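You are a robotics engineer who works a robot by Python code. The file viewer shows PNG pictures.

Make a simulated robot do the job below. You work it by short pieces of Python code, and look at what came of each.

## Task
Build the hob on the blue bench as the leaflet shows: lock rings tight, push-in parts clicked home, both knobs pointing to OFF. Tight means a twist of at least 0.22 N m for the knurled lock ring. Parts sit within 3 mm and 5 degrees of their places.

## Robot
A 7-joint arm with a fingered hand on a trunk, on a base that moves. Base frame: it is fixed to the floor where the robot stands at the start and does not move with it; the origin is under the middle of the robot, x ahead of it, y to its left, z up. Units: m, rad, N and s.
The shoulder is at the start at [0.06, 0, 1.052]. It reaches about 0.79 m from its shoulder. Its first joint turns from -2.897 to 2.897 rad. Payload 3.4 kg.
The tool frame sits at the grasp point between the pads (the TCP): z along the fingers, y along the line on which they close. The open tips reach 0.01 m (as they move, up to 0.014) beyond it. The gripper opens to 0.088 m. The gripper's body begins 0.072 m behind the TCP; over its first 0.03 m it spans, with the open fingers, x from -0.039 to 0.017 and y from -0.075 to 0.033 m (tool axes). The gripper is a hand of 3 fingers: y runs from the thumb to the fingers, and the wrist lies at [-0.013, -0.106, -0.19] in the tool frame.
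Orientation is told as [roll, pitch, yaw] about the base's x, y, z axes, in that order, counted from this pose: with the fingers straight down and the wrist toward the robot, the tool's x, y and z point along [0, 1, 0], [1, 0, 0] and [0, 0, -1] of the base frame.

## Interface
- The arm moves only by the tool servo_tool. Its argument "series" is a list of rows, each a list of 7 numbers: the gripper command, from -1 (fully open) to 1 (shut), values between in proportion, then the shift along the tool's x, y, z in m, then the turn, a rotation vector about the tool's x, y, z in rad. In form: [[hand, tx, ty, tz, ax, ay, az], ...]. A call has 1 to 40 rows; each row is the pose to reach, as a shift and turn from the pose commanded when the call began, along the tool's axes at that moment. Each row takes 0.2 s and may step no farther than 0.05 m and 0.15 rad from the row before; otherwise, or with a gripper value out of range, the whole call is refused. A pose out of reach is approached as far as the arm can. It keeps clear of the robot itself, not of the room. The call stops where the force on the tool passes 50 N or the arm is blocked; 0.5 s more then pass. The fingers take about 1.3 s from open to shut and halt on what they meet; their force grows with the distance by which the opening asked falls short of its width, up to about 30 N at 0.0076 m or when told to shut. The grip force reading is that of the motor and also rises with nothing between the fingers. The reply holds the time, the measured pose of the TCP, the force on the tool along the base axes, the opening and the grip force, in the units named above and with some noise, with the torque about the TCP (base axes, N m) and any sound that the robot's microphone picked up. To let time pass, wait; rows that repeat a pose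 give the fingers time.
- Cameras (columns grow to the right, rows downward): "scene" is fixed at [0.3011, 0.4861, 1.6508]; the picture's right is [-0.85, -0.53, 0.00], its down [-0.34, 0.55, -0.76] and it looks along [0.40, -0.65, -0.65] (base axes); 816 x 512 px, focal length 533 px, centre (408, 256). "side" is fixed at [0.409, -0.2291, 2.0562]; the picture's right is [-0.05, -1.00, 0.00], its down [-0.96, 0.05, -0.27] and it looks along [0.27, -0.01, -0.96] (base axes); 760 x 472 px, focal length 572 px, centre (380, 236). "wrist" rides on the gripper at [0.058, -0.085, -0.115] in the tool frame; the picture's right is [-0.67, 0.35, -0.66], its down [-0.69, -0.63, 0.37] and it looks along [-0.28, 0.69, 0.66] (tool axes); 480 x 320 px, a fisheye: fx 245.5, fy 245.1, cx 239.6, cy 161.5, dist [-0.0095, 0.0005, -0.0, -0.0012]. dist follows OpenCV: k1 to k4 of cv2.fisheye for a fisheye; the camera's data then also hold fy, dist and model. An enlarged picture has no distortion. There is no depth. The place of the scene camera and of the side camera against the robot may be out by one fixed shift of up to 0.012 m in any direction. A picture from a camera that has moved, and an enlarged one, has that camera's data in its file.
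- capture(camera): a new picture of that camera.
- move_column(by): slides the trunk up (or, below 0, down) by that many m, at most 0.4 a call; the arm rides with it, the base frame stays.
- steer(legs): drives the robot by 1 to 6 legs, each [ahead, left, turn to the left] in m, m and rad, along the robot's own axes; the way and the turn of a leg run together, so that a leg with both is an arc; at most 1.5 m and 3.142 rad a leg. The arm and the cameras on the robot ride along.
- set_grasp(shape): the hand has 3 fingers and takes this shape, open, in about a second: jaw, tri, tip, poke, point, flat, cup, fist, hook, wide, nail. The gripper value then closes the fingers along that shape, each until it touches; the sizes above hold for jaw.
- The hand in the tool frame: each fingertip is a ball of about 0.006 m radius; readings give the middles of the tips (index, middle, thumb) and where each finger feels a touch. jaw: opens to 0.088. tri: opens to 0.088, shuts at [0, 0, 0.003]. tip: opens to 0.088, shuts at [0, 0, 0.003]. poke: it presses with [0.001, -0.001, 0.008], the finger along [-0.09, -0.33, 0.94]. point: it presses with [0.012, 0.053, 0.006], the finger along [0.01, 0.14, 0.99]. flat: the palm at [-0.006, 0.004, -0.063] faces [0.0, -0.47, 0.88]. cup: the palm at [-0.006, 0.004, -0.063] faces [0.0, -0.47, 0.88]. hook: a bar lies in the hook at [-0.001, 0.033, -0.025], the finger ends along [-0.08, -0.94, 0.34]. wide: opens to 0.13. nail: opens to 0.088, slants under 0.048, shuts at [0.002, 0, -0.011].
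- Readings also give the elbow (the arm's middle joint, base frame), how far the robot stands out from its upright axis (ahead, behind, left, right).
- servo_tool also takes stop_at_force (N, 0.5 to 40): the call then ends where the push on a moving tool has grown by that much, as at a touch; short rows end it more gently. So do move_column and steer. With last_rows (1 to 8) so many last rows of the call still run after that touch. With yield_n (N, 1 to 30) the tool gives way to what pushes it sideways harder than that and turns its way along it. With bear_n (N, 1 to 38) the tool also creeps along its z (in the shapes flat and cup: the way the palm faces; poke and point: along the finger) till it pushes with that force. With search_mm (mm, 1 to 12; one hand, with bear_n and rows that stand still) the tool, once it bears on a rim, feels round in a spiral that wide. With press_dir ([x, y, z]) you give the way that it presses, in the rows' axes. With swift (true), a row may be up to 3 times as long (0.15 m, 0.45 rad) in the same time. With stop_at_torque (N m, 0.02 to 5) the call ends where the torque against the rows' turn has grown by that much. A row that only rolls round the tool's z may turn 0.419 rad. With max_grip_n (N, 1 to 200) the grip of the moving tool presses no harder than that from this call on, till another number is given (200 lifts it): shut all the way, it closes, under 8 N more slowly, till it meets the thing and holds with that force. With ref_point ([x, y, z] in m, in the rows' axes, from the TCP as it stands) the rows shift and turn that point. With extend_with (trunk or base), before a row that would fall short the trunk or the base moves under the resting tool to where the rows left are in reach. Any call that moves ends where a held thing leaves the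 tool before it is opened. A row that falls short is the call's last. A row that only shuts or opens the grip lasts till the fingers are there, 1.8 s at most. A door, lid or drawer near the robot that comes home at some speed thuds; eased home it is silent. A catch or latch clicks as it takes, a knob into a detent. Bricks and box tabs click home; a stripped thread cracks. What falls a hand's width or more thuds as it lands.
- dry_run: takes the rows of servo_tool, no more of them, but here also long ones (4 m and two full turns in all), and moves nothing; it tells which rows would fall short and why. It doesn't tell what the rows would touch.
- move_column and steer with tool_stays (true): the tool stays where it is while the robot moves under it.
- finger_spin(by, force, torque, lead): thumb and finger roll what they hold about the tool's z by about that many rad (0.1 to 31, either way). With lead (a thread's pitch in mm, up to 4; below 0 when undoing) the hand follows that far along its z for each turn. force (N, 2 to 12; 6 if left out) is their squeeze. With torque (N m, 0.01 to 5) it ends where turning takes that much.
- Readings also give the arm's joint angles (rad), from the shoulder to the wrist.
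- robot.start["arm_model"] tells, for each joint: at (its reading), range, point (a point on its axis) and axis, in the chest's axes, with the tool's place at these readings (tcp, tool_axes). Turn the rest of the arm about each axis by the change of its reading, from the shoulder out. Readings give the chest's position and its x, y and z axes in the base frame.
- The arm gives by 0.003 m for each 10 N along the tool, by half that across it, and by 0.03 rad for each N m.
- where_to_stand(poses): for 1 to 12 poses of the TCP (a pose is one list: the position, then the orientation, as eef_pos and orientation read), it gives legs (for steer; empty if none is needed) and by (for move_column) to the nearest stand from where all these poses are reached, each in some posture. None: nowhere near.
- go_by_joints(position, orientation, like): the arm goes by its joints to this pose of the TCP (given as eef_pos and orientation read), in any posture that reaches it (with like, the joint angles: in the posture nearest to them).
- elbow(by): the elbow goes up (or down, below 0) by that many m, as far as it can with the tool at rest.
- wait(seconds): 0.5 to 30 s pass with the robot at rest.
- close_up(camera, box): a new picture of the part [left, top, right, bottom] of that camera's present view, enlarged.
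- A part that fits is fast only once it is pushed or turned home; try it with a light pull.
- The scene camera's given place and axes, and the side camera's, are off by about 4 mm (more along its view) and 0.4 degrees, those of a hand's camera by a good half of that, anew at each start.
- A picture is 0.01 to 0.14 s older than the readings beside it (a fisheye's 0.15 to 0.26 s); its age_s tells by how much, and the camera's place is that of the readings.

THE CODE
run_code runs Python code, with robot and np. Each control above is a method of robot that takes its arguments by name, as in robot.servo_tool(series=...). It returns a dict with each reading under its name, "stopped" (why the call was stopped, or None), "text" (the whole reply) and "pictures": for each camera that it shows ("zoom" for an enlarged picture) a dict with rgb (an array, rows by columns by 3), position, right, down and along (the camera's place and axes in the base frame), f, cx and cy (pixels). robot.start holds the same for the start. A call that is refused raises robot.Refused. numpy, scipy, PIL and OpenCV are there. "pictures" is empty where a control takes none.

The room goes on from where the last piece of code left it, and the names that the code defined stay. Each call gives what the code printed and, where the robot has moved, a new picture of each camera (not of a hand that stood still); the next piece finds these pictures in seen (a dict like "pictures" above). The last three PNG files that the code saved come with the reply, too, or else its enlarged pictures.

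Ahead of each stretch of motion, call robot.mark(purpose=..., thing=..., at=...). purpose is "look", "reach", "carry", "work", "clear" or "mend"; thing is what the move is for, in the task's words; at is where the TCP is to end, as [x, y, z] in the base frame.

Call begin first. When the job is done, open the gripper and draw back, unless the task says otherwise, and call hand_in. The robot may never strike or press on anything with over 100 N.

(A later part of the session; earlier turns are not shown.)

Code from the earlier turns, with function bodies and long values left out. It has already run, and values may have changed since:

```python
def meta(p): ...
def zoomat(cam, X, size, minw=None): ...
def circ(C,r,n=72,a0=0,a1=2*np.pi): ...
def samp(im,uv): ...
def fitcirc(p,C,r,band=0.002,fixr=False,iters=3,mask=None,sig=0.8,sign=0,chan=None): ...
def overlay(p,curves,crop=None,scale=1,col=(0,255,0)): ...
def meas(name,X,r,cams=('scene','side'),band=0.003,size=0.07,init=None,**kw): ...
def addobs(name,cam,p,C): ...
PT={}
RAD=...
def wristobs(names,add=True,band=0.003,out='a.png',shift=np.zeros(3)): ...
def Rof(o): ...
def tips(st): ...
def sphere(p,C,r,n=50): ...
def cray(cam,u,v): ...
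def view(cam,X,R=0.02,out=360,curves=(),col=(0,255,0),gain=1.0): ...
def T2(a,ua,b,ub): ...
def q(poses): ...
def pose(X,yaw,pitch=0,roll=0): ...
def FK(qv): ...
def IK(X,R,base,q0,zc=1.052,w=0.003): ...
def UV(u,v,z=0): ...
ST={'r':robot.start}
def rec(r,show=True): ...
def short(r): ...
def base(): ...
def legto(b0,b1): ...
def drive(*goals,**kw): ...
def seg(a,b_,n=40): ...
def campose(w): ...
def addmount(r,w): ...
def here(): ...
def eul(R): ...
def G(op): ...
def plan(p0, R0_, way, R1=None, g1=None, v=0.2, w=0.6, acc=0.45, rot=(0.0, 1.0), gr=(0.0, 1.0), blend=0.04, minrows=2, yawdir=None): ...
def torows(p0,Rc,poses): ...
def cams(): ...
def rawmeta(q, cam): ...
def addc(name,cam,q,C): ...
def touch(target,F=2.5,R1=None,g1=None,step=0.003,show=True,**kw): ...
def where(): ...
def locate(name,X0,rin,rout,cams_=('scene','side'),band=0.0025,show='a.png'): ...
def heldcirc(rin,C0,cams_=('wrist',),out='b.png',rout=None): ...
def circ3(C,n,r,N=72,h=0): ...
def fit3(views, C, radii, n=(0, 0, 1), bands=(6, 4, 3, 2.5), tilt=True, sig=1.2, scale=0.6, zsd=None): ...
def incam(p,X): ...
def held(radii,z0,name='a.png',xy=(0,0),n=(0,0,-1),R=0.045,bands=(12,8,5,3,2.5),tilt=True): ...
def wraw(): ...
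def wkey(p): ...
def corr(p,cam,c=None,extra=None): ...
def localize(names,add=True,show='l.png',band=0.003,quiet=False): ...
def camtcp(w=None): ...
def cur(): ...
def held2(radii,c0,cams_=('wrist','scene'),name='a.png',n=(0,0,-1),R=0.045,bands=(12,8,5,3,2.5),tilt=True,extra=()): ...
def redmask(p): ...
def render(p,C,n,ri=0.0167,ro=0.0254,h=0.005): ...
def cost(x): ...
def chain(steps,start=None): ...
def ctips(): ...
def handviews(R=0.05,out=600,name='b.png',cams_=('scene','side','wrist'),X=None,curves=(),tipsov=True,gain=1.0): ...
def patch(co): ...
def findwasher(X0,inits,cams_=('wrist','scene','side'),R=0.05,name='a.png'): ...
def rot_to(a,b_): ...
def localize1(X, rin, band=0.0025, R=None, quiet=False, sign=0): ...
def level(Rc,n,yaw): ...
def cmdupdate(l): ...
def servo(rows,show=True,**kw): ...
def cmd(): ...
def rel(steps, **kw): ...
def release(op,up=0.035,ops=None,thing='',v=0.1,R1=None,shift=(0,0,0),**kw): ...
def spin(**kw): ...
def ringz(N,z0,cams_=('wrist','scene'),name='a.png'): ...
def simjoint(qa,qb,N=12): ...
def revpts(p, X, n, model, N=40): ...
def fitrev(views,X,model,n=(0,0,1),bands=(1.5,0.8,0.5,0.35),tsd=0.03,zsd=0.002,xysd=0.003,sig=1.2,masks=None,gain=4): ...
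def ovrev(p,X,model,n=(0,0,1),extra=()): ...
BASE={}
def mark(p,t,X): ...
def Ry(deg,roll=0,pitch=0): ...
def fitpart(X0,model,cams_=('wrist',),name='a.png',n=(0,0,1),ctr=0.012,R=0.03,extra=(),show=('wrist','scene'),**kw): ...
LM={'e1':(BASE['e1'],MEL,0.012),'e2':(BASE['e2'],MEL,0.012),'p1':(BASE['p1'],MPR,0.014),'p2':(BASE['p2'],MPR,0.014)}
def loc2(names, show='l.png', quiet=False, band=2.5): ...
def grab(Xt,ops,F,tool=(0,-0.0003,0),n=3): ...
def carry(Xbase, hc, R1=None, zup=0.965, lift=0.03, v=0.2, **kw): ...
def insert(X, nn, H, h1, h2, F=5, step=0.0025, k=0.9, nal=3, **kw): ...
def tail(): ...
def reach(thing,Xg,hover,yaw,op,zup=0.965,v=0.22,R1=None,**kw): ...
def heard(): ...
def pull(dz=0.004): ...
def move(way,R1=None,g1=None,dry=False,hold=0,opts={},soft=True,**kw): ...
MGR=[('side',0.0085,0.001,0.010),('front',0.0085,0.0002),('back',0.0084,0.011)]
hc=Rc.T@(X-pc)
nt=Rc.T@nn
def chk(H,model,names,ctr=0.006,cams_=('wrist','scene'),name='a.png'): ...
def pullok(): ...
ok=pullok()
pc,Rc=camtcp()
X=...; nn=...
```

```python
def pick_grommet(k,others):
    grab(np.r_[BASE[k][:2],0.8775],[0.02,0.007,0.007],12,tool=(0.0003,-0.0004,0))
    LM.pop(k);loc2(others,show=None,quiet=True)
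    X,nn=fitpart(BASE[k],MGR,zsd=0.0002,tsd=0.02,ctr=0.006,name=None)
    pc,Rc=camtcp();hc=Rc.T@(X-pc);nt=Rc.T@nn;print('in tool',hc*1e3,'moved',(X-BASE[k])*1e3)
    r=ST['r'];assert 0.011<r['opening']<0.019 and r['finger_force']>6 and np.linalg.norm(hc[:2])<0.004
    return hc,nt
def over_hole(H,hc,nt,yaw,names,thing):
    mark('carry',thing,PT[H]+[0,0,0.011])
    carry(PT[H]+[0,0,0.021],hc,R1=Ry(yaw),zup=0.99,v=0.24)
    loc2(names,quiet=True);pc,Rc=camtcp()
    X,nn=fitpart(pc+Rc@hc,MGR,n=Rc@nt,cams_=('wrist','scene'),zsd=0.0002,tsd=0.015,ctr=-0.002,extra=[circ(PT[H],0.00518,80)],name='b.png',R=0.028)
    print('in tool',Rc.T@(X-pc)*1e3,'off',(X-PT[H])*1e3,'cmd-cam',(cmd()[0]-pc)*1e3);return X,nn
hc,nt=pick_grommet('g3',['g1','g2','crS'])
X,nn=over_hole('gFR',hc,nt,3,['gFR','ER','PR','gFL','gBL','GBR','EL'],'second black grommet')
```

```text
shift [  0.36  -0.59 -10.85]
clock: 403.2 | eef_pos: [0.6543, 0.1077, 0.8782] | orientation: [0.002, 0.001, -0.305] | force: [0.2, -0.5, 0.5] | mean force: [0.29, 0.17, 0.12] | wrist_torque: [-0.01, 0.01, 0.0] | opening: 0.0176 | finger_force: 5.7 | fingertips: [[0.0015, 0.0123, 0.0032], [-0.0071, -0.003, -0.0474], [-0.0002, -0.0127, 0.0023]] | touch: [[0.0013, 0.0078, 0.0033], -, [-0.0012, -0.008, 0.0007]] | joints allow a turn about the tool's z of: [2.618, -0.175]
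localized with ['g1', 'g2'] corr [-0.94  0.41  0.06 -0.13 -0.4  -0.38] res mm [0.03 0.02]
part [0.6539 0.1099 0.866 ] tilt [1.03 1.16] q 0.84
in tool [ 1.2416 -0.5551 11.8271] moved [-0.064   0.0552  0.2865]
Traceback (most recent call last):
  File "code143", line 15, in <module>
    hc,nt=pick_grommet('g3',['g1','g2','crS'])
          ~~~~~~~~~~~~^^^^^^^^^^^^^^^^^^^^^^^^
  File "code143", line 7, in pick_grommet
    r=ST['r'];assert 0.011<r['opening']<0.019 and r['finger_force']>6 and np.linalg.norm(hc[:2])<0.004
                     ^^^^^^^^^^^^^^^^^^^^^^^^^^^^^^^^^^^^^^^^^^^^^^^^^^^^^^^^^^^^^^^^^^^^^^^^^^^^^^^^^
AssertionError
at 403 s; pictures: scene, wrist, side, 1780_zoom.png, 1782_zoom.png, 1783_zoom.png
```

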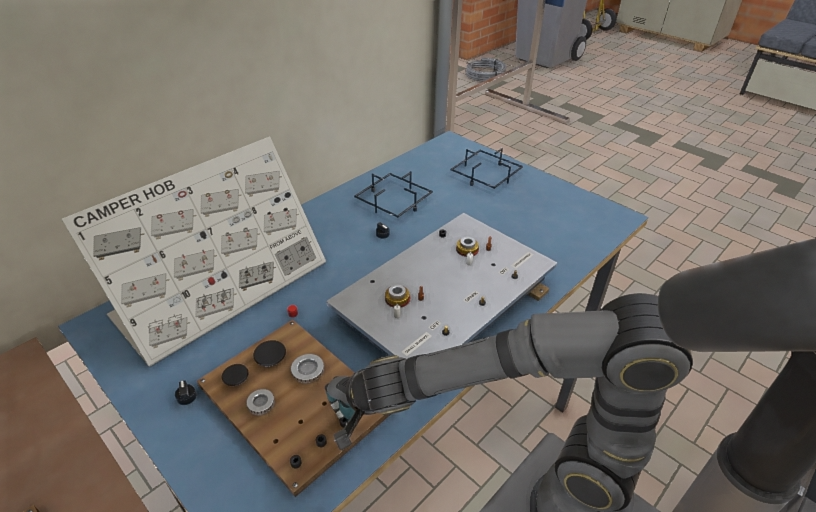

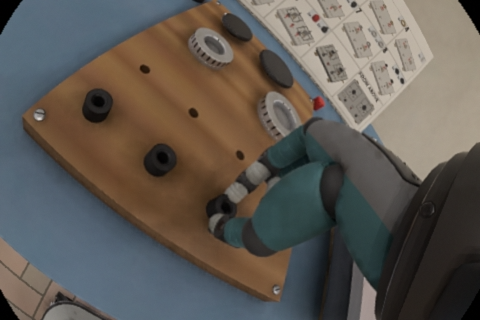

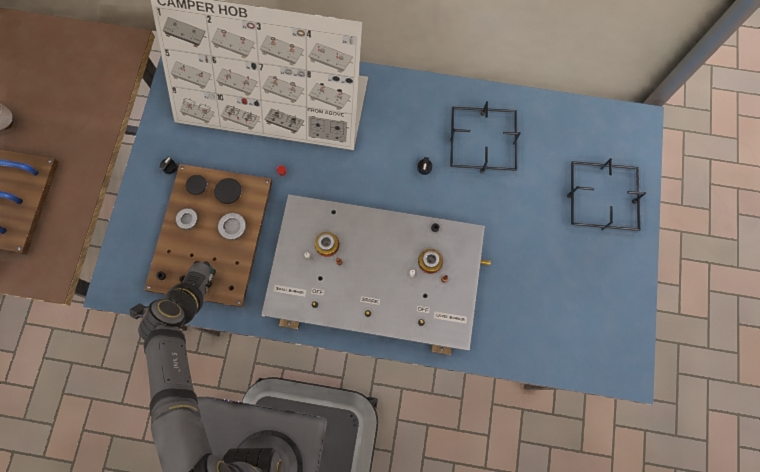

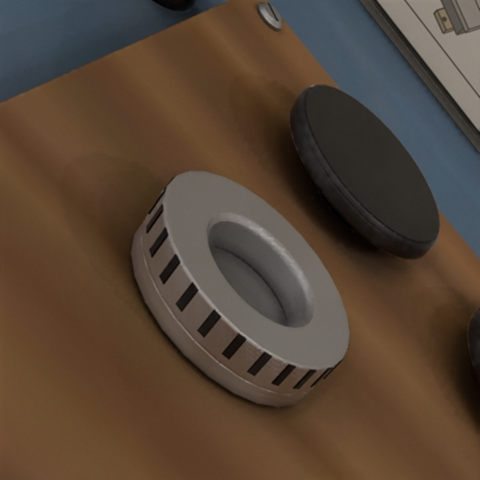

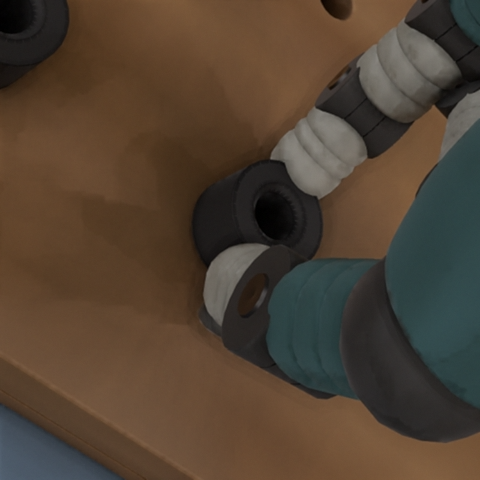

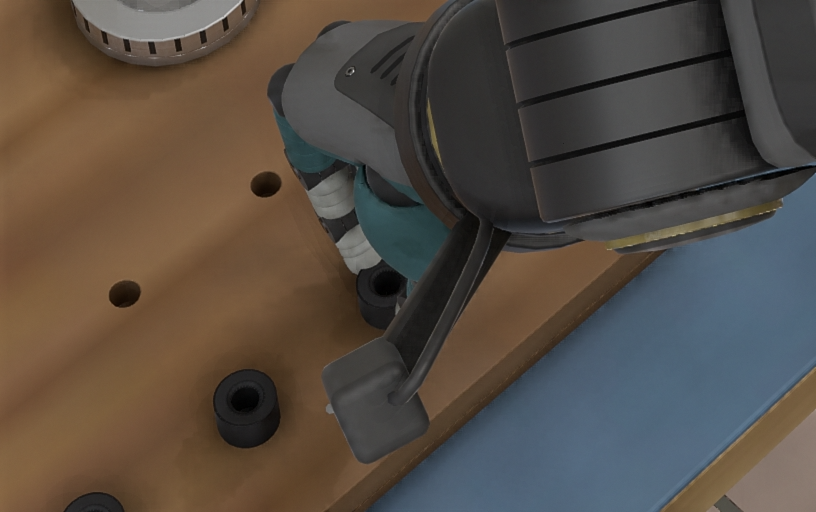

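```python
def pick_grommet(k,others):
    grab(np.r_[BASE[k][:2],0.8772],[0.02,0.007,0.007],12,tool=(0.0003,-0.0004,0))
    LM.pop(k);loc2(others,show=None,quiet=True)
    X,nn=fitpart(BASE[k],MGR,zsd=0.0002,tsd=0.02,ctr=0.006,name=None)
    pc,Rc=camtcp();hc=Rc.T@(X-pc);nt=Rc.T@nn;print('in tool',hc*1e3,'moved',(X-BASE[k])*1e3)
    r=ST['r'];assert 0.011<r['opening']<0.019 and r['finger_force']>4 and np.linalg.norm(hc[:2])<0.004
    return hc,nt
hc=np.array([1.24,-0.55,11.8])*1e-3;nt=np.array([0,0,-1.])
X,nn=over_hole('gFR',hc,nt,3,['gFR','ER','PR','gFL','gBL','GBR','EL'],'second black grommet')
```

```text
clock: 407.2 | eef_pos: [0.5988, -0.345, 0.943] | orientation: [-0.003, 0.002, -0.162] | force: [-0.4, -1.0, -0.1] | wrist_torque: [0.01, -0.02, 0.01] | opening: 0.0148 | finger_force: 5.4 | fingertips: [[0.0015, 0.0123, 0.0032], [-0.0069, -0.002, -0.0482], [0.0004, -0.014, 0.002]] | touch: [[0.0015, 0.0077, 0.0027], -, [-0.0003, -0.0077, 0.0022]] | joints allow a turn about the tool's z of: [2.793, -1.222]
localized with ['gFR', 'ER', 'PR', 'gFL', 'GBR'] corr [-1.17  0.88 -0.44  0.02 -0.26  1.5 ] res mm [0.12 0.31 0.08 0.05 0.08]
part [ 0.5986 -0.3428  0.93  ] tilt [2.01 1.43] q 0.73
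in tool [ 1.7397 -0.7226 12.1988] off [ 0.3079 -0.6944 20.3589] cmd-cam [-0.3891  0.6972  0.4287]
at 407 s; pictures: scene, wrist, side, l.png, b.png
```

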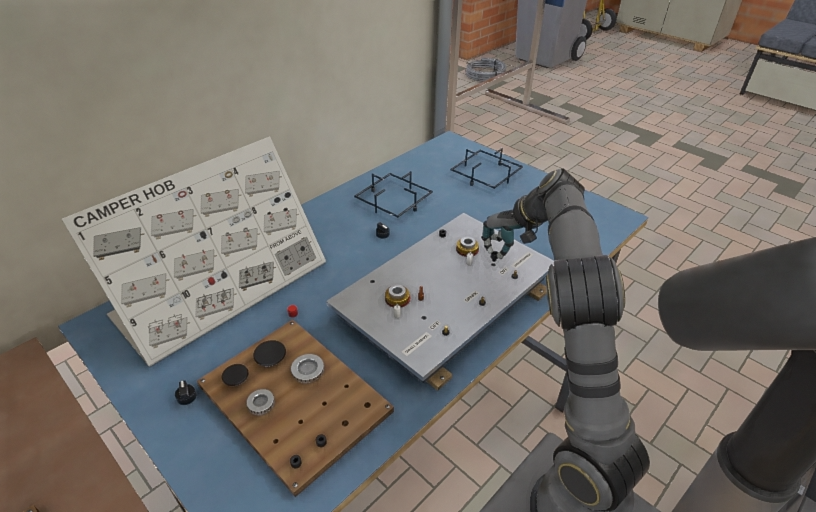

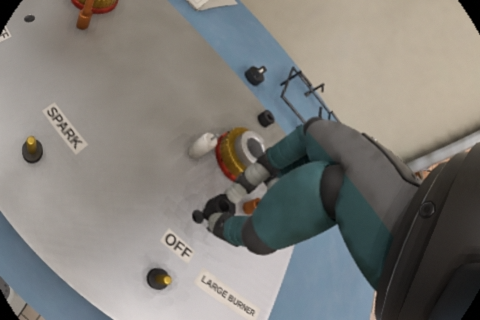

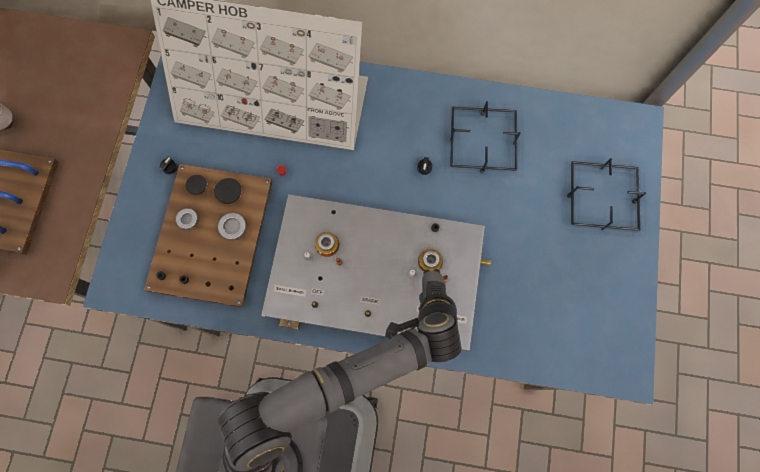

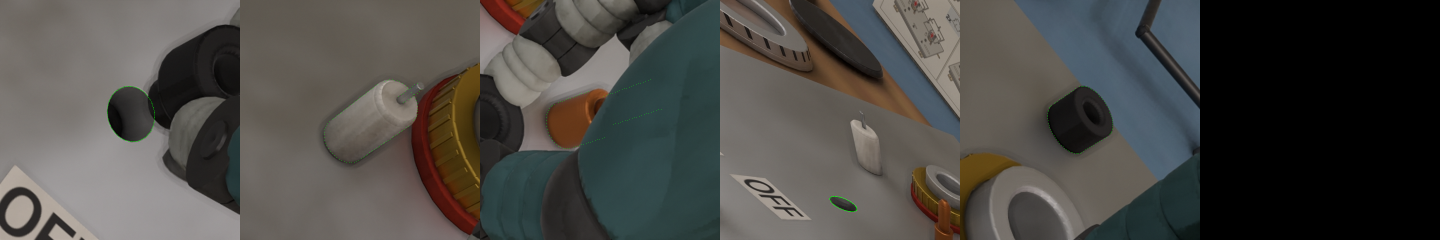

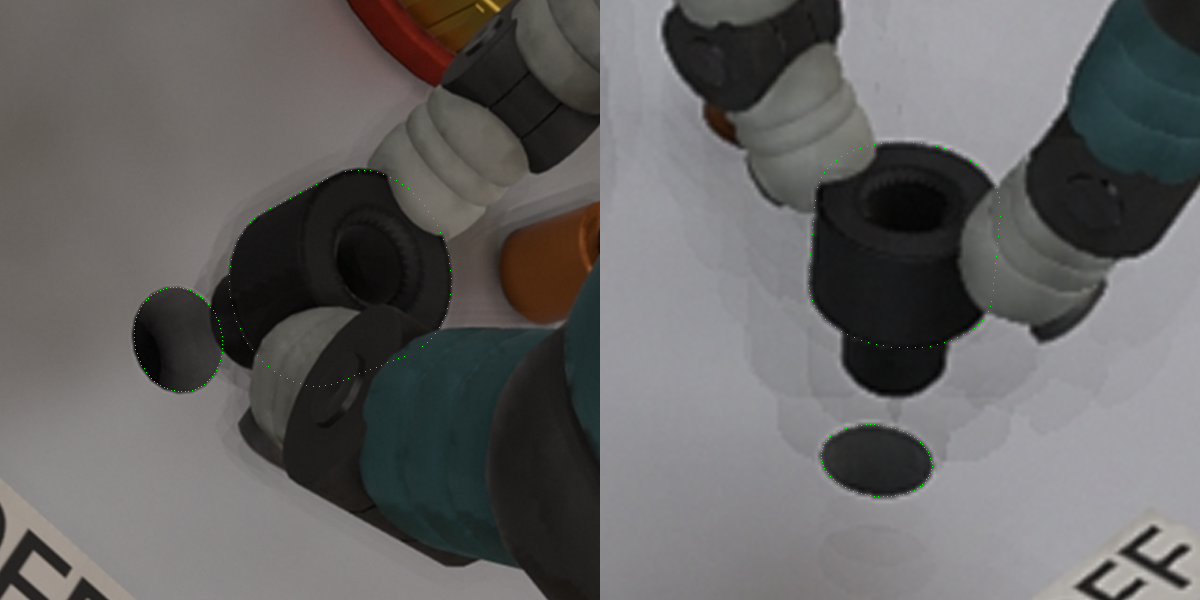

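```python
mark('work','second black grommet',PT['gFR']+[0,0,0.012])
insert(X,nn*[0.6,0.6,1],PT['gFR'],0.013,-0.0045,F=11);tail()
sn=heard()
if sn: ok=pullok()
X,nn=chk(PT['gFR'],MGR,['ER','gFL','GBR'])
```

```text
clock: 409.8 | eef_pos: [0.5983, -0.3437, 0.9206] | orientation: [0.012, -0.018, -0.165] | force: [0.3, -0.8, 7.0] | wrist_torque: [0.03, 0.0, -0.04] | opening: 0.0144 | finger_force: 12.1 | fingertips: [[0.0006, 0.0105, 0.0028], [-0.0069, -0.002, -0.0482], [0.0002, -0.0105, 0.0017]] | touch: [[0.0007, 0.008, 0.0028], -, [0.0004, -0.0071, 0.002]] | joints allow a turn about the tool's z of: [2.793, -1.396] | heard: snap
heard: snap
clock: 410.8 | eef_pos: [0.5986, -0.3438, 0.9227] | orientation: [0.014, -0.015, -0.164] | force: [-0.9, -2.3, -3.2] | mean force: [0.03, -2.21, -1.87] | wrist_torque: [-0.05, -0.04, 0.0] | opening: 0.0127 | finger_force: 12.0 | fingertips: [[0.0023, 0.0119, 0.0035], [-0.0069, -0.0019, -0.0502], [0.0008, -0.0109, 0.0025]] | touch: [[0.0019, 0.0086, 0.0044], -, [-0.0001, -0.0076, 0.0023]] | joints allow a turn about the tool's z of: [2.793, -1.396]

rose 2.1 mm
pull -1.87
localized with ['ER', 'GBR'] corr [-1.59  0.89 -0.58  0.47 -0.32 -0.56] res mm [0.06 0.04]
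part [ 0.5983 -0.3424  0.9095] tilt [-0.27 -0.28] q 0.68
in tool [ 1.59  0.61 12.48] off [ 0.03 -0.23 -0.14] cmd-cam [1.07 0.49 1.98]
at 411 s; pictures: scene, wrist, side, a.png
```

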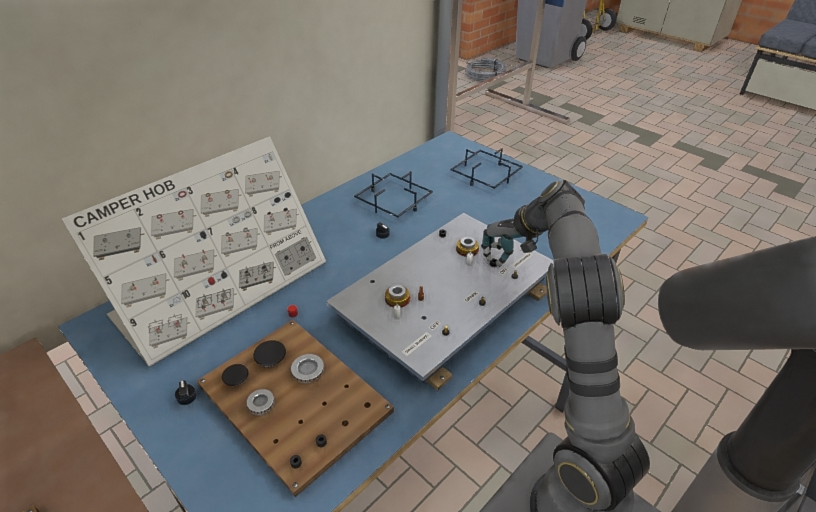

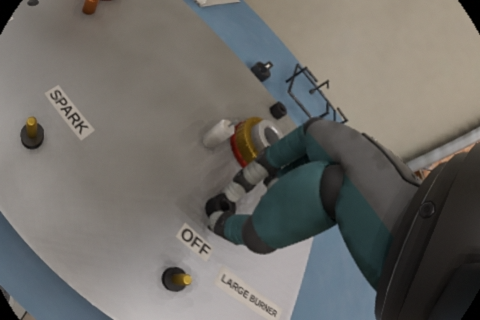

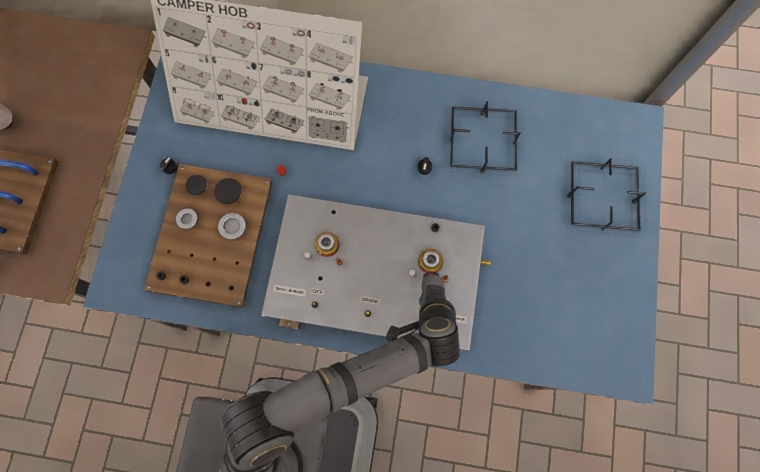

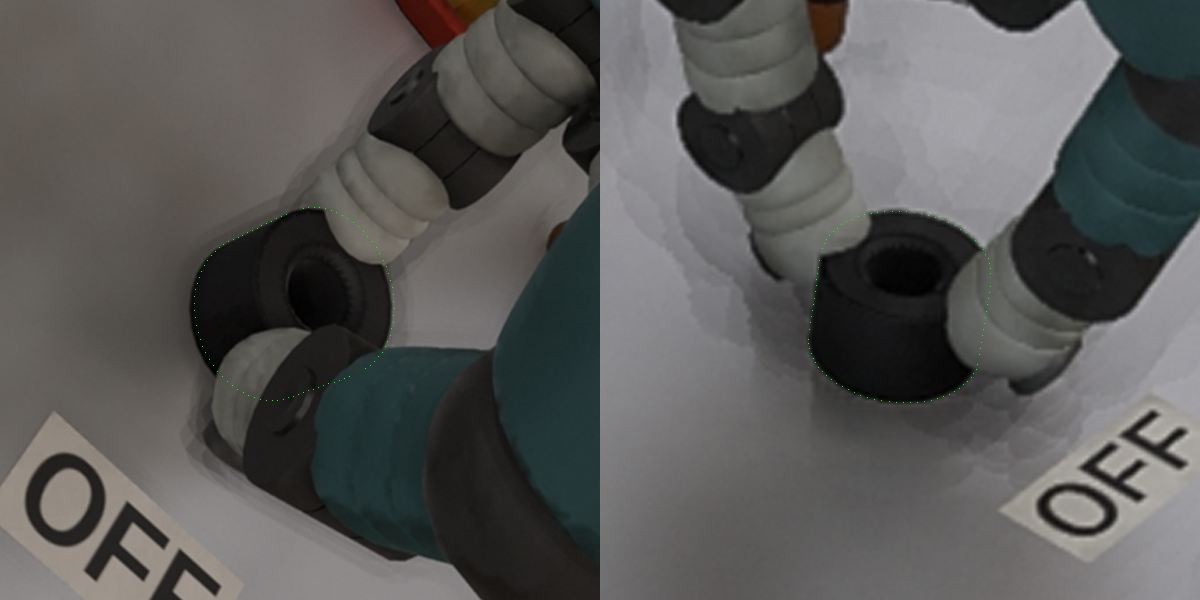

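```python
release(0.027,up=0.045,thing='second black grommet',v=0.13)
LM['GFR']=(PT['gFR']+[0,0,0.0002],MGR,0.006)
reach('third black grommet',np.r_[BASE['g2'][:2],0.8772],0.012,0,0.032,zup=0.985,v=0.24)
loc2(['g1','g2','crS'],show=None)
pc,Rc=camtcp();print('tips-part',(ctips()[[0,2]]-BASE['g2'])*1e3,'reading-cam',(here()[0]-pc)*1e3,'cmd-cam',(cmd()[0]-pc)*1e3)
assert np.linalg.norm((pc-BASE['g2'])[:2])<0.004
hc,nt=pick_grommet('g2',['g1','crS'])
X,nn=over_hole('gBL',hc,nt,-25,['gBL','nL','EL','GBR','gFL'],'third black grommet')
```

```text
clock: 413.2 | eef_pos: [0.5966, -0.3439, 0.9703] | orientation: [0.013, -0.014, -0.161] | force: [-0.3, 0.3, -0.3] | wrist_torque: [0.02, -0.02, -0.01] | opening: 0.027 | finger_force: 0.0 | fingertips: [[-0.0006, 0.0196, 0.0035], [-0.007, -0.0029, -0.0395], [-0.0001, -0.0203, 0.0021]] | joints allow a turn about the tool's z of: [2.618, -1.222]
clock: 417.1 | eef_pos: [0.6643, 0.1589, 0.8882] | orientation: [-0.001, -0.003, -0.207] | force: [0.3, -0.1, 0.3] | wrist_torque: [0.0, 0.03, -0.01] | opening: 0.0308 | finger_force: 0.0 | fingertips: [[-0.0002, 0.0207, 0.0041], [-0.007, -0.0029, -0.0395], [-0.0001, -0.0229, 0.0025]] | joints allow a turn about the tool's z of: [2.094, -0.349]
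  rejected crS 0.17
localized with ['g1', 'g2'] corr [-0.06 -0.87  0.96  0.53 -0.01  0.44] res mm [0.04 0.04]
tips-part [[ 19.8179  -3.7225  19.1865]
 [-22.8399   5.3239  20.6042]] reading-cam [-0.062  -0.4905 -0.6995] cmd-cam [ 0.2564 -0.6515 -0.0329]
shift [  0.75  -1.11 -11.7 ]
clock: 419.9 | eef_pos: [0.6641, 0.1592, 0.8781] | orientation: [-0.001, -0.003, -0.207] | force: [-0.3, 0.0, 1.0] | mean force: [0.22, 0.04, 0.23] | wrist_torque: [0.0, 0.04, -0.03] | opening: 0.0145 | finger_force: 11.7 | fingertips: [[-0.0004, 0.0121, 0.0039], [-0.0066, -0.0027, -0.0457], [0.0014, -0.0125, 0.002]] | touch: [[-0.0003, 0.0081, 0.0037], -, [0.0016, -0.0092, 0.0013]] | joints allow a turn about the tool's z of: [2.269, -0.349]
localized with ['g1'] corr [ 0.65  0.27  0.19 -0.15  0.38 -0.04] res mm [0.01]
part [0.664  0.158  0.8659] tilt [-2.67 -0.46] q 0.78
in tool [-0.7294 -0.9241 11.0089] moved [-0.772  -0.6313  0.2363]
clock: 423.2 | eef_pos: [0.7877, -0.1633, 0.9419] | orientation: [0.001, -0.004, -0.646] | force: [-0.2, 0.2, 0.5] | wrist_torque: [0.01, -0.03, 0.04] | opening: 0.0139 | finger_force: 5.4 | fingertips: [[-0.0004, 0.0121, 0.0039], [-0.0069, -0.0022, -0.0492], [-0.0001, -0.0132, 0.002]] | touch: [[0.0001, 0.0067, 0.0027], -, [0.0015, -0.0086, 0.0013]] | joints allow a turn about the tool's z of: [1.222, -1.745]
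localized with ['gBL', 'GBR'] corr [-0.36 -0.7  -1.03  0.59  0.84 -1.1 ] res mm [0.03 0.03]
part [ 0.7866 -0.1625  0.9299] tilt [-2.18  0.85] q 0.6
in tool [-0.5325 -1.0104 11.6007] off [ 1.0135 -0.4359 20.2371] cmd-cam [-0.6269  0.1996  0.2516]
at 423 s; pictures: scene, wrist, side, l.png, b.png
```

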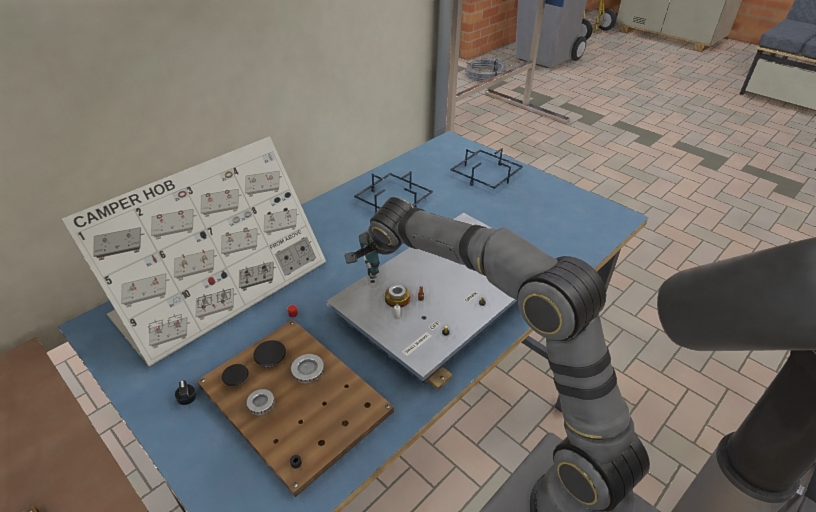

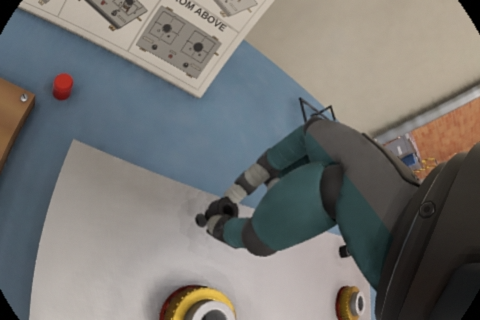

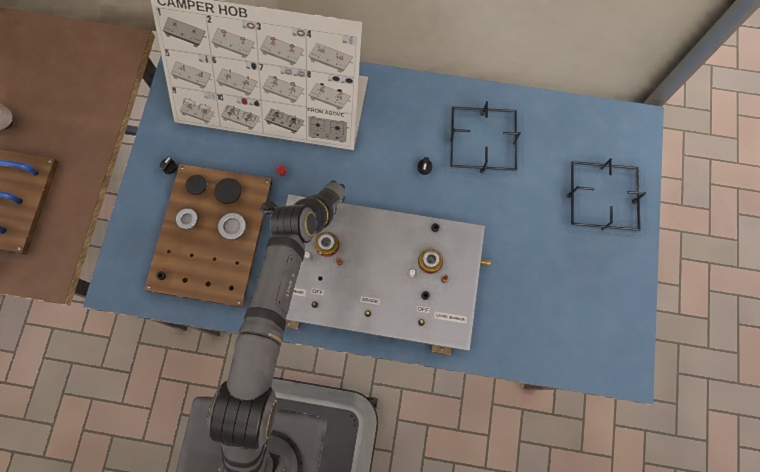

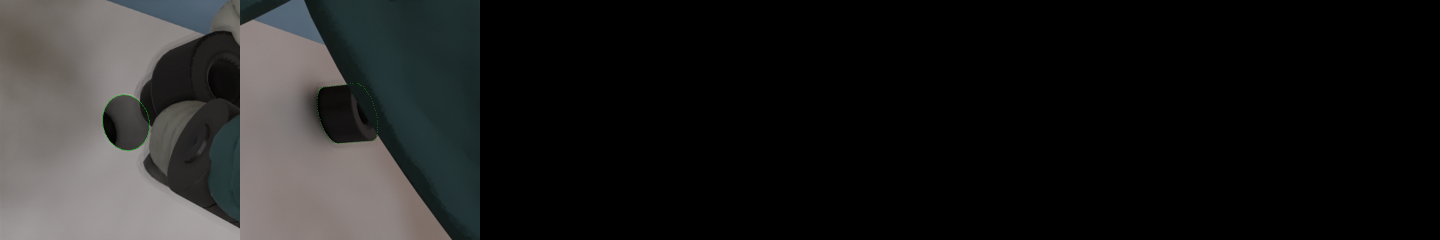

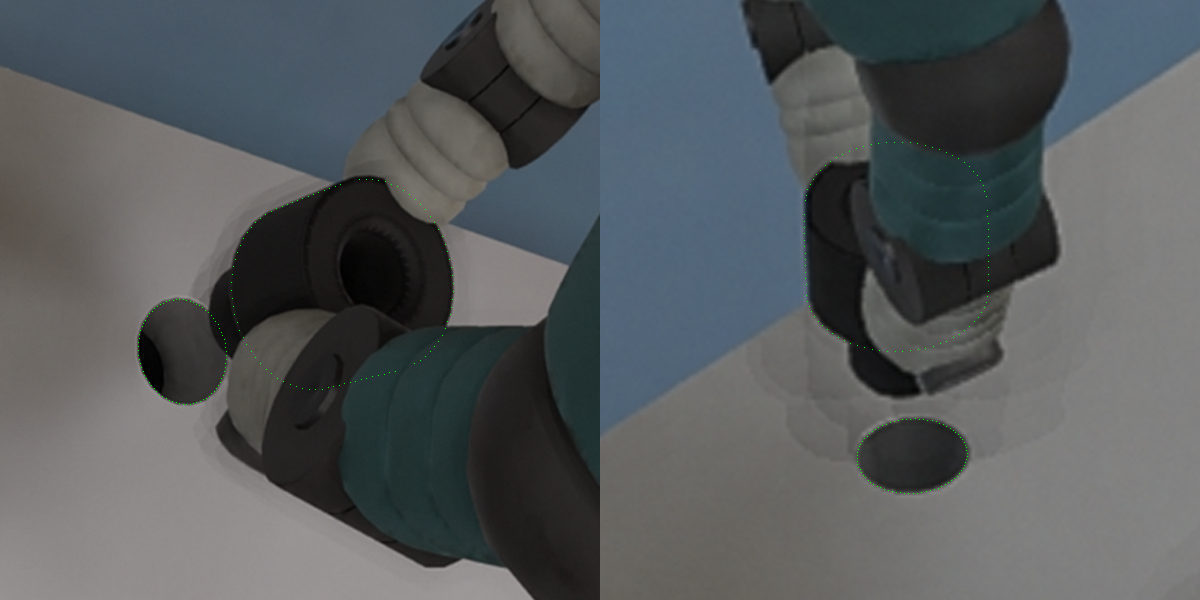

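```python
mark('work','third black grommet',PT['gBL']+[0,0,0.0115])
insert(X,nn*[0.6,0.6,1],PT['gBL'],0.013,-0.0045,F=11);tail()
sn=heard()
if sn: ok=pullok()
X,nn=chk(PT['gBL'],MGR,['GBR'],cams_=('scene',))
```

```text
clock: 426.2 | eef_pos: [0.7862, -0.1626, 0.9207] | orientation: [-0.004, 0.017, -0.65] | force: [1.0, -1.5, 6.4] | wrist_torque: [-0.04, -0.04, -0.03] | opening: 0.0122 | finger_force: 11.8 | fingertips: [[0.0004, 0.0097, 0.0033], [-0.0069, -0.0022, -0.0492], [-0.0002, -0.0124, 0.0017]] | touch: [[0.0009, 0.0076, 0.0054], -, [-0.0001, -0.0092, 0.0025]] | joints allow a turn about the tool's z of: [1.222, -1.745] | heard: snap
heard: snap
clock: 427.0 | eef_pos: [0.7869, -0.163, 0.9218] | orientation: [-0.005, 0.021, -0.651] | force: [0.3, -1.8, -2.9] | mean force: [0.47, -1.69, -1.43] | wrist_torque: [0.0, -0.04, -0.01] | opening: 0.0121 | finger_force: 12.0 | fingertips: [[0.0005, 0.0114, 0.0036], [-0.0069, -0.0022, -0.0492], [-0.0002, -0.0124, 0.0017]] | touch: [[0.0003, 0.0073, 0.0039], -, [0.0008, -0.0079, 0.002]] | joints allow a turn about the tool's z of: [1.222, -1.745]

rose 1.1 mm
pull -1.43
localized with ['GBR'] corr [ 0.28 -0.16 -0.09  0.14  0.36 -0.22] res mm [0.]
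part [ 0.7855 -0.1621  0.9101] tilt [-0.3   0.64] q 0.73
in tool [-0.35 -1.55 12.17] off [-0.12 -0.05  0.44] cmd-cam [-0.76  0.48  0.81]
at 427 s; pictures: scene, wrist, side, a.png
```

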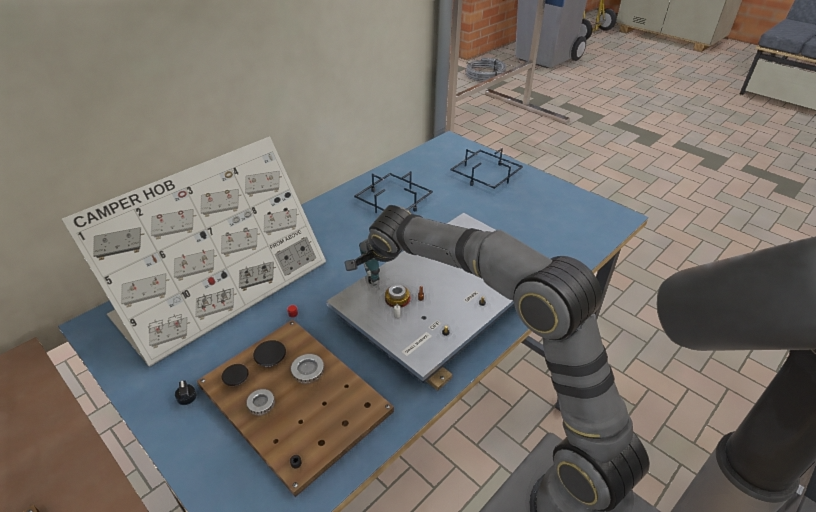

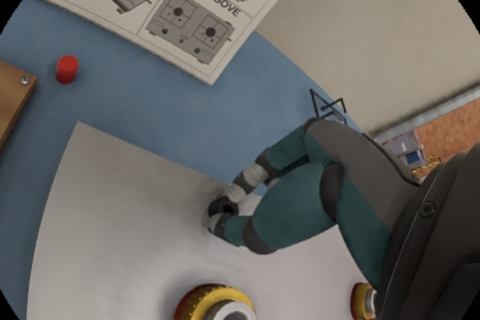

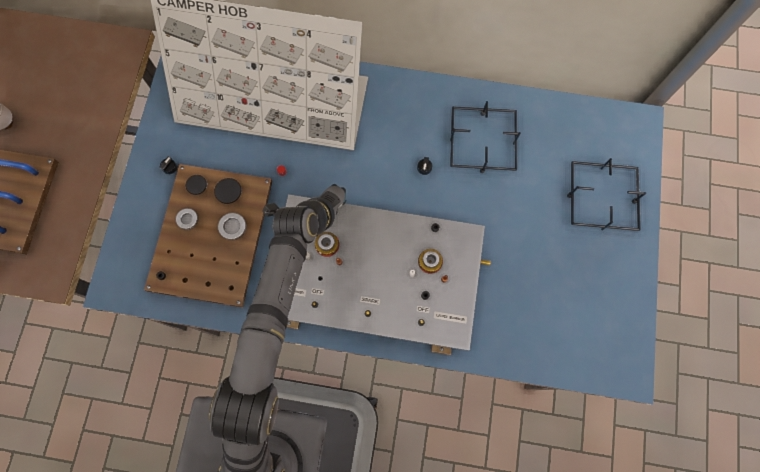

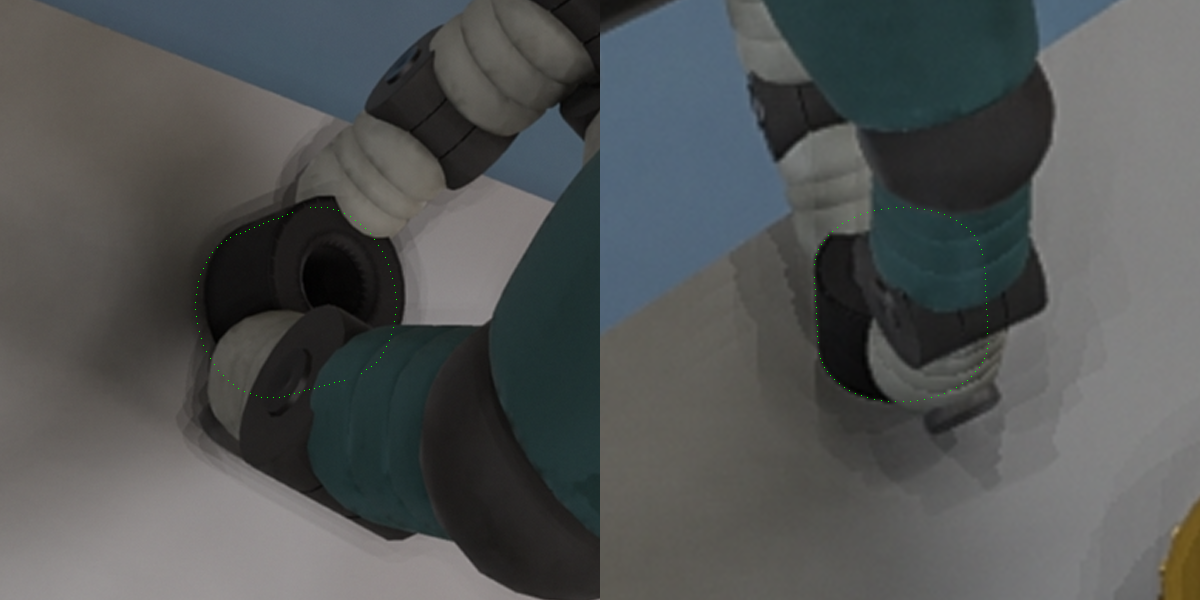

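```python
release(0.027,up=0.04,thing='third black grommet',v=0.13)
LM['GBL']=(PT['gBL']+[0,0,0.0002],MGR,0.006)
# the tray's empty holes serve as landmarks from now on
for k in ('e1','e2','p1','p2','g2','g3','g4'): PT['h'+k]=np.r_[BASE[k][:2],0.8656];RAD['h'+k]=0.0052 if k[0]=='g' else 0.00385
reach('fourth black grommet',np.r_[BASE['g1'][:2],0.8772],0.012,5,0.032,zup=0.975,v=0.24)
loc2(['g1','crS','he1','he2','hg2','hg3','hp1'])
pc,Rc=camtcp();print('tips-part',(ctips()[[0,2]]-BASE['g1'])*1e3,'reading-cam',(here()[0]-pc)*1e3,'cmd-cam',(cmd()[0]-pc)*1e3)
X,nn=fitpart(PT['gBL'],MGR,cams_=('scene','side'),show=('scene','side'),zsd=0.002,tsd=0.03,ctr=0.006,R=0.02,name=None);print('gBL',(X-PT['gBL'])*1e3)
X,nn=fitpart(PT['gFR'],MGR,cams_=('scene','side'),show=('scene','side'),zsd=0.002,tsd=0.03,ctr=0.006,R=0.02,name=None);print('gFR',(X-PT['gFR'])*1e3)
assert np.linalg.norm((pc-BASE['g1'])[:2])<0.004
hc,nt=pick_grommet('g1',['crS','he1','hg2'])
X,nn=over_hole('gFL',hc,nt,3,['gFL','EL','GBL','GFR','ER','nL'],'fourth black grommet')
```

```text
clock: 429.4 | eef_pos: [0.7867, -0.162, 0.9629] | orientation: [-0.005, 0.019, -0.65] | force: [0.7, -0.3, -0.7] | wrist_torque: [0.01, -0.03, 0.01] | opening: 0.0243 | finger_force: 0.1 | fingertips: [[0.0, 0.0194, 0.0041], [-0.007, -0.0028, -0.0398], [0.0008, -0.0193, 0.0023]] | joints allow a turn about the tool's z of: [1.047, -1.571]
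clock: 432.6 | eef_pos: [0.6763, 0.2087, 0.889] | orientation: [0.0, 0.001, -0.131] | force: [0.4, -0.2, -0.7] | wrist_torque: [0.03, 0.03, -0.01] | opening: 0.0323 | finger_force: 0.2 | fingertips: [[0.0005, 0.0223, 0.0028], [-0.007, -0.0028, -0.0398], [-0.0001, -0.0227, 0.0024]] | joints allow a turn about the tool's z of: [1.745, -0.349]
  rejected crS 0.36
  rejected he2 0.39
  rejected hg2 0.21
  rejected hg3 0.04
  rejected hp1 0.24
localized with ['g1', 'he1'] corr [ 1.59 -0.78 -0.16  0.31  2.01  0.6 ] res mm [0.07 0.09]
tips-part [[ 23.3841  -1.1149  21.4855]
 [-21.299    4.2408  21.9903]] reading-cam [-0.4894 -0.1599 -1.0378] cmd-cam [-0.977  -0.9477 -0.9044]
part [ 0.7857 -0.1621  0.9099] tilt [-0.8   0.13] q 0.88
gBL [ 0.0781 -0.0251  0.2996]
part [ 0.5984 -0.3422  0.9097] tilt [-0.71  0.25] q 0.89
gFR [ 0.102  -0.0501  0.0925]
shift [ -0.86  -1.69 -12.84]
clock: 435.4 | eef_pos: [0.6759, 0.2058, 0.8758] | orientation: [0.0, 0.001, -0.131] | force: [1.3, 0.4, 0.0] | mean force: [0.15, 0.02, -0.04] | wrist_torque: [0.0, -0.02, -0.02] | opening: 0.0163 | finger_force: 11.9 | fingertips: [[-0.0009, 0.0111, 0.0024], [-0.0071, -0.003, -0.044], [-0.0008, -0.0117, 0.0009]] | touch: [[0.0003, 0.0081, 0.0023], -, [0.0009, -0.0083, 0.0005]] | joints allow a turn about the tool's z of: [1.92, -0.349]
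localized with ['he1'] corr [-0.41 -0.53  0.02  0.41 -0.32 -0.02] res mm [0.01]
part [0.6752 0.2073 0.866 ] tilt [-0.08  1.02] q 0.71
in tool [ 0.214  -0.4843 10.7296] moved [-0.3888 -0.226   0.2513]
clock: 438.6 | eef_pos: [0.6441, -0.1302, 0.9421] | orientation: [-0.001, -0.002, -0.163] | force: [-0.7, 0.7, -1.5] | wrist_torque: [-0.02, 0.01, -0.03] | opening: 0.0163 | finger_force: 12.4 | fingertips: [[0.0002, 0.0111, 0.0035], [-0.0069, -0.0024, -0.0486], [-0.0008, -0.0117, 0.0009]] | touch: [[-0.0005, 0.0078, 0.0013], -, [0.0009, -0.0082, 0.0014]] | joints allow a turn about the tool's z of: [2.793, -2.269]
localized with ['gFL', 'EL', 'GBL', 'nL'] corr [-0.3  -0.07 -0.13  0.61  1.82 -0.62] res mm [0.07 0.2  0.09 0.09]
part [ 0.644  -0.1299  0.9329] tilt [1.32 2.03] q 0.64
in tool [ 0.1293 -1.0194 10.4921] off [-0.8236  1.0803 23.2904] cmd-cam [-0.0963 -0.7429 -1.8133]
at 439 s; pictures: scene, wrist, side, l.png, b.png
```

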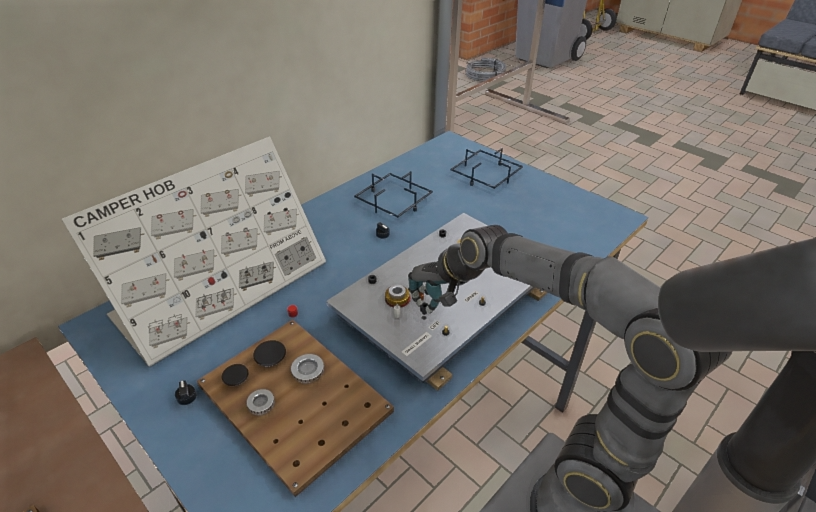

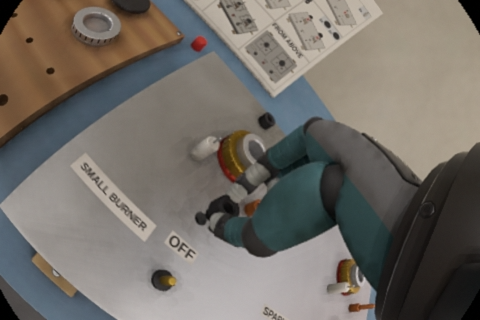

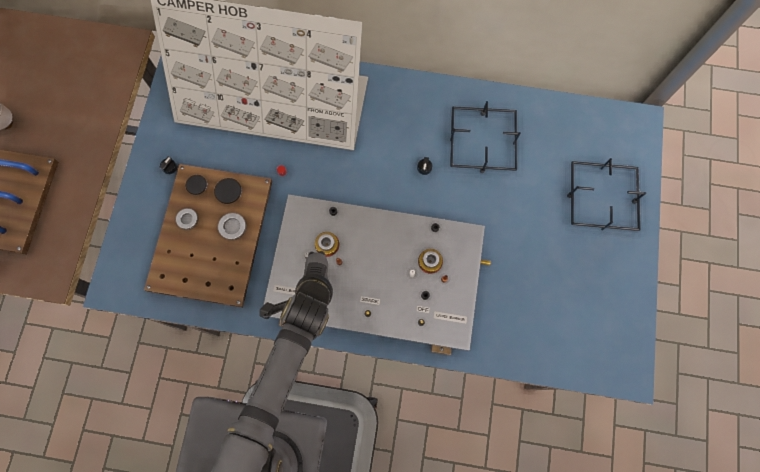

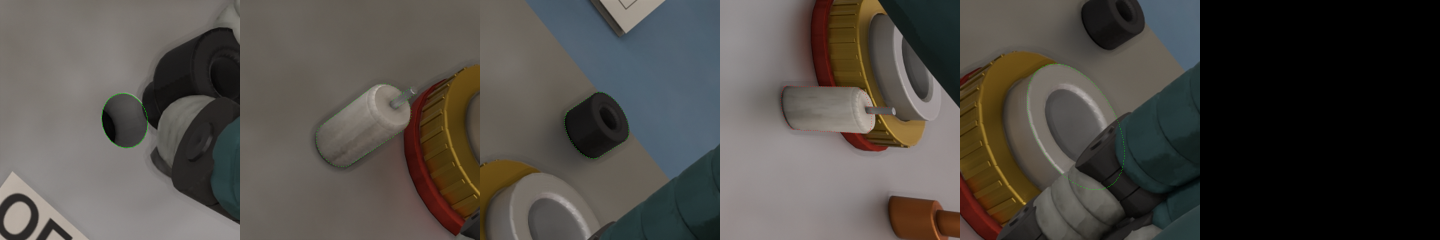

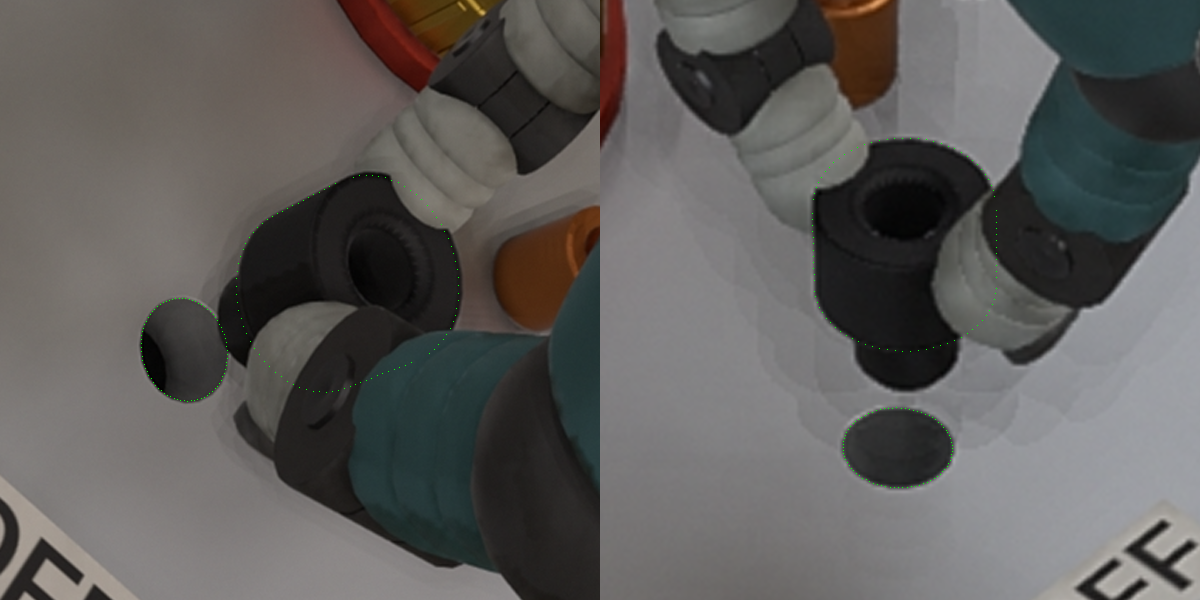

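```python
mark('work','fourth black grommet',PT['gFL']+[0,0,0.0105])
insert(X,nn*[0.5,0.5,1],PT['gFL'],0.014,-0.0035,F=11);tail()
sn=heard()
if sn: ok=pullok()
X,nn=chk(PT['gFL'],MGR,['EL','GBL','nL'])
```

```text
clock: 441.2 | eef_pos: [0.6469, -0.133, 0.9187] | orientation: [0.02, -0.008, -0.165] | force: [-0.9, 1.7, 8.1] | wrist_torque: [0.04, -0.08, 0.01] | opening: 0.0164 | finger_force: 11.8 | fingertips: [[0.0011, 0.0104, 0.0019], [-0.0069, -0.0024, -0.0486], [-0.0008, -0.0117, 0.0009]] | touch: [[0.0011, 0.008, 0.0041], -, [0.0011, -0.0089, 0.0022]] | joints allow a turn about the tool's z of: [0.0, -2.618] | heard: snap
heard: snap
clock: 442.0 | eef_pos: [0.6454, -0.1326, 0.9204] | orientation: [0.018, -0.004, -0.165] | force: [-0.2, 1.4, -2.3] | mean force: [-0.05, 1.39, -1.95] | wrist_torque: [-0.02, -0.04, -0.01] | opening: 0.0162 | finger_force: 12.1 | fingertips: [[0.0011, 0.0104, 0.0019], [-0.0069, -0.0024, -0.0486], [-0.0008, -0.0117, 0.0009]] | touch: [[-0.0006, 0.0076, 0.0018], -, [0.0007, -0.0084, 0.0011]] | joints allow a turn about the tool's z of: [2.967, -2.443]

rose 1.7 mm
pull -1.95
localized with ['EL'] corr [-1.23  0.66 -0.01 -0.43 -0.72 -0.11] res mm [0.02]
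part [ 0.6447 -0.131   0.9096] tilt [ 0.99 -1.37] q 0.7
in tool [ 0.52 -0.8  10.71] off [-0.18 -0.01 -0.09] cmd-cam [ 0.54 -0.79  1.6 ]
at 442 s; pictures: scene, wrist, side, a.png
```

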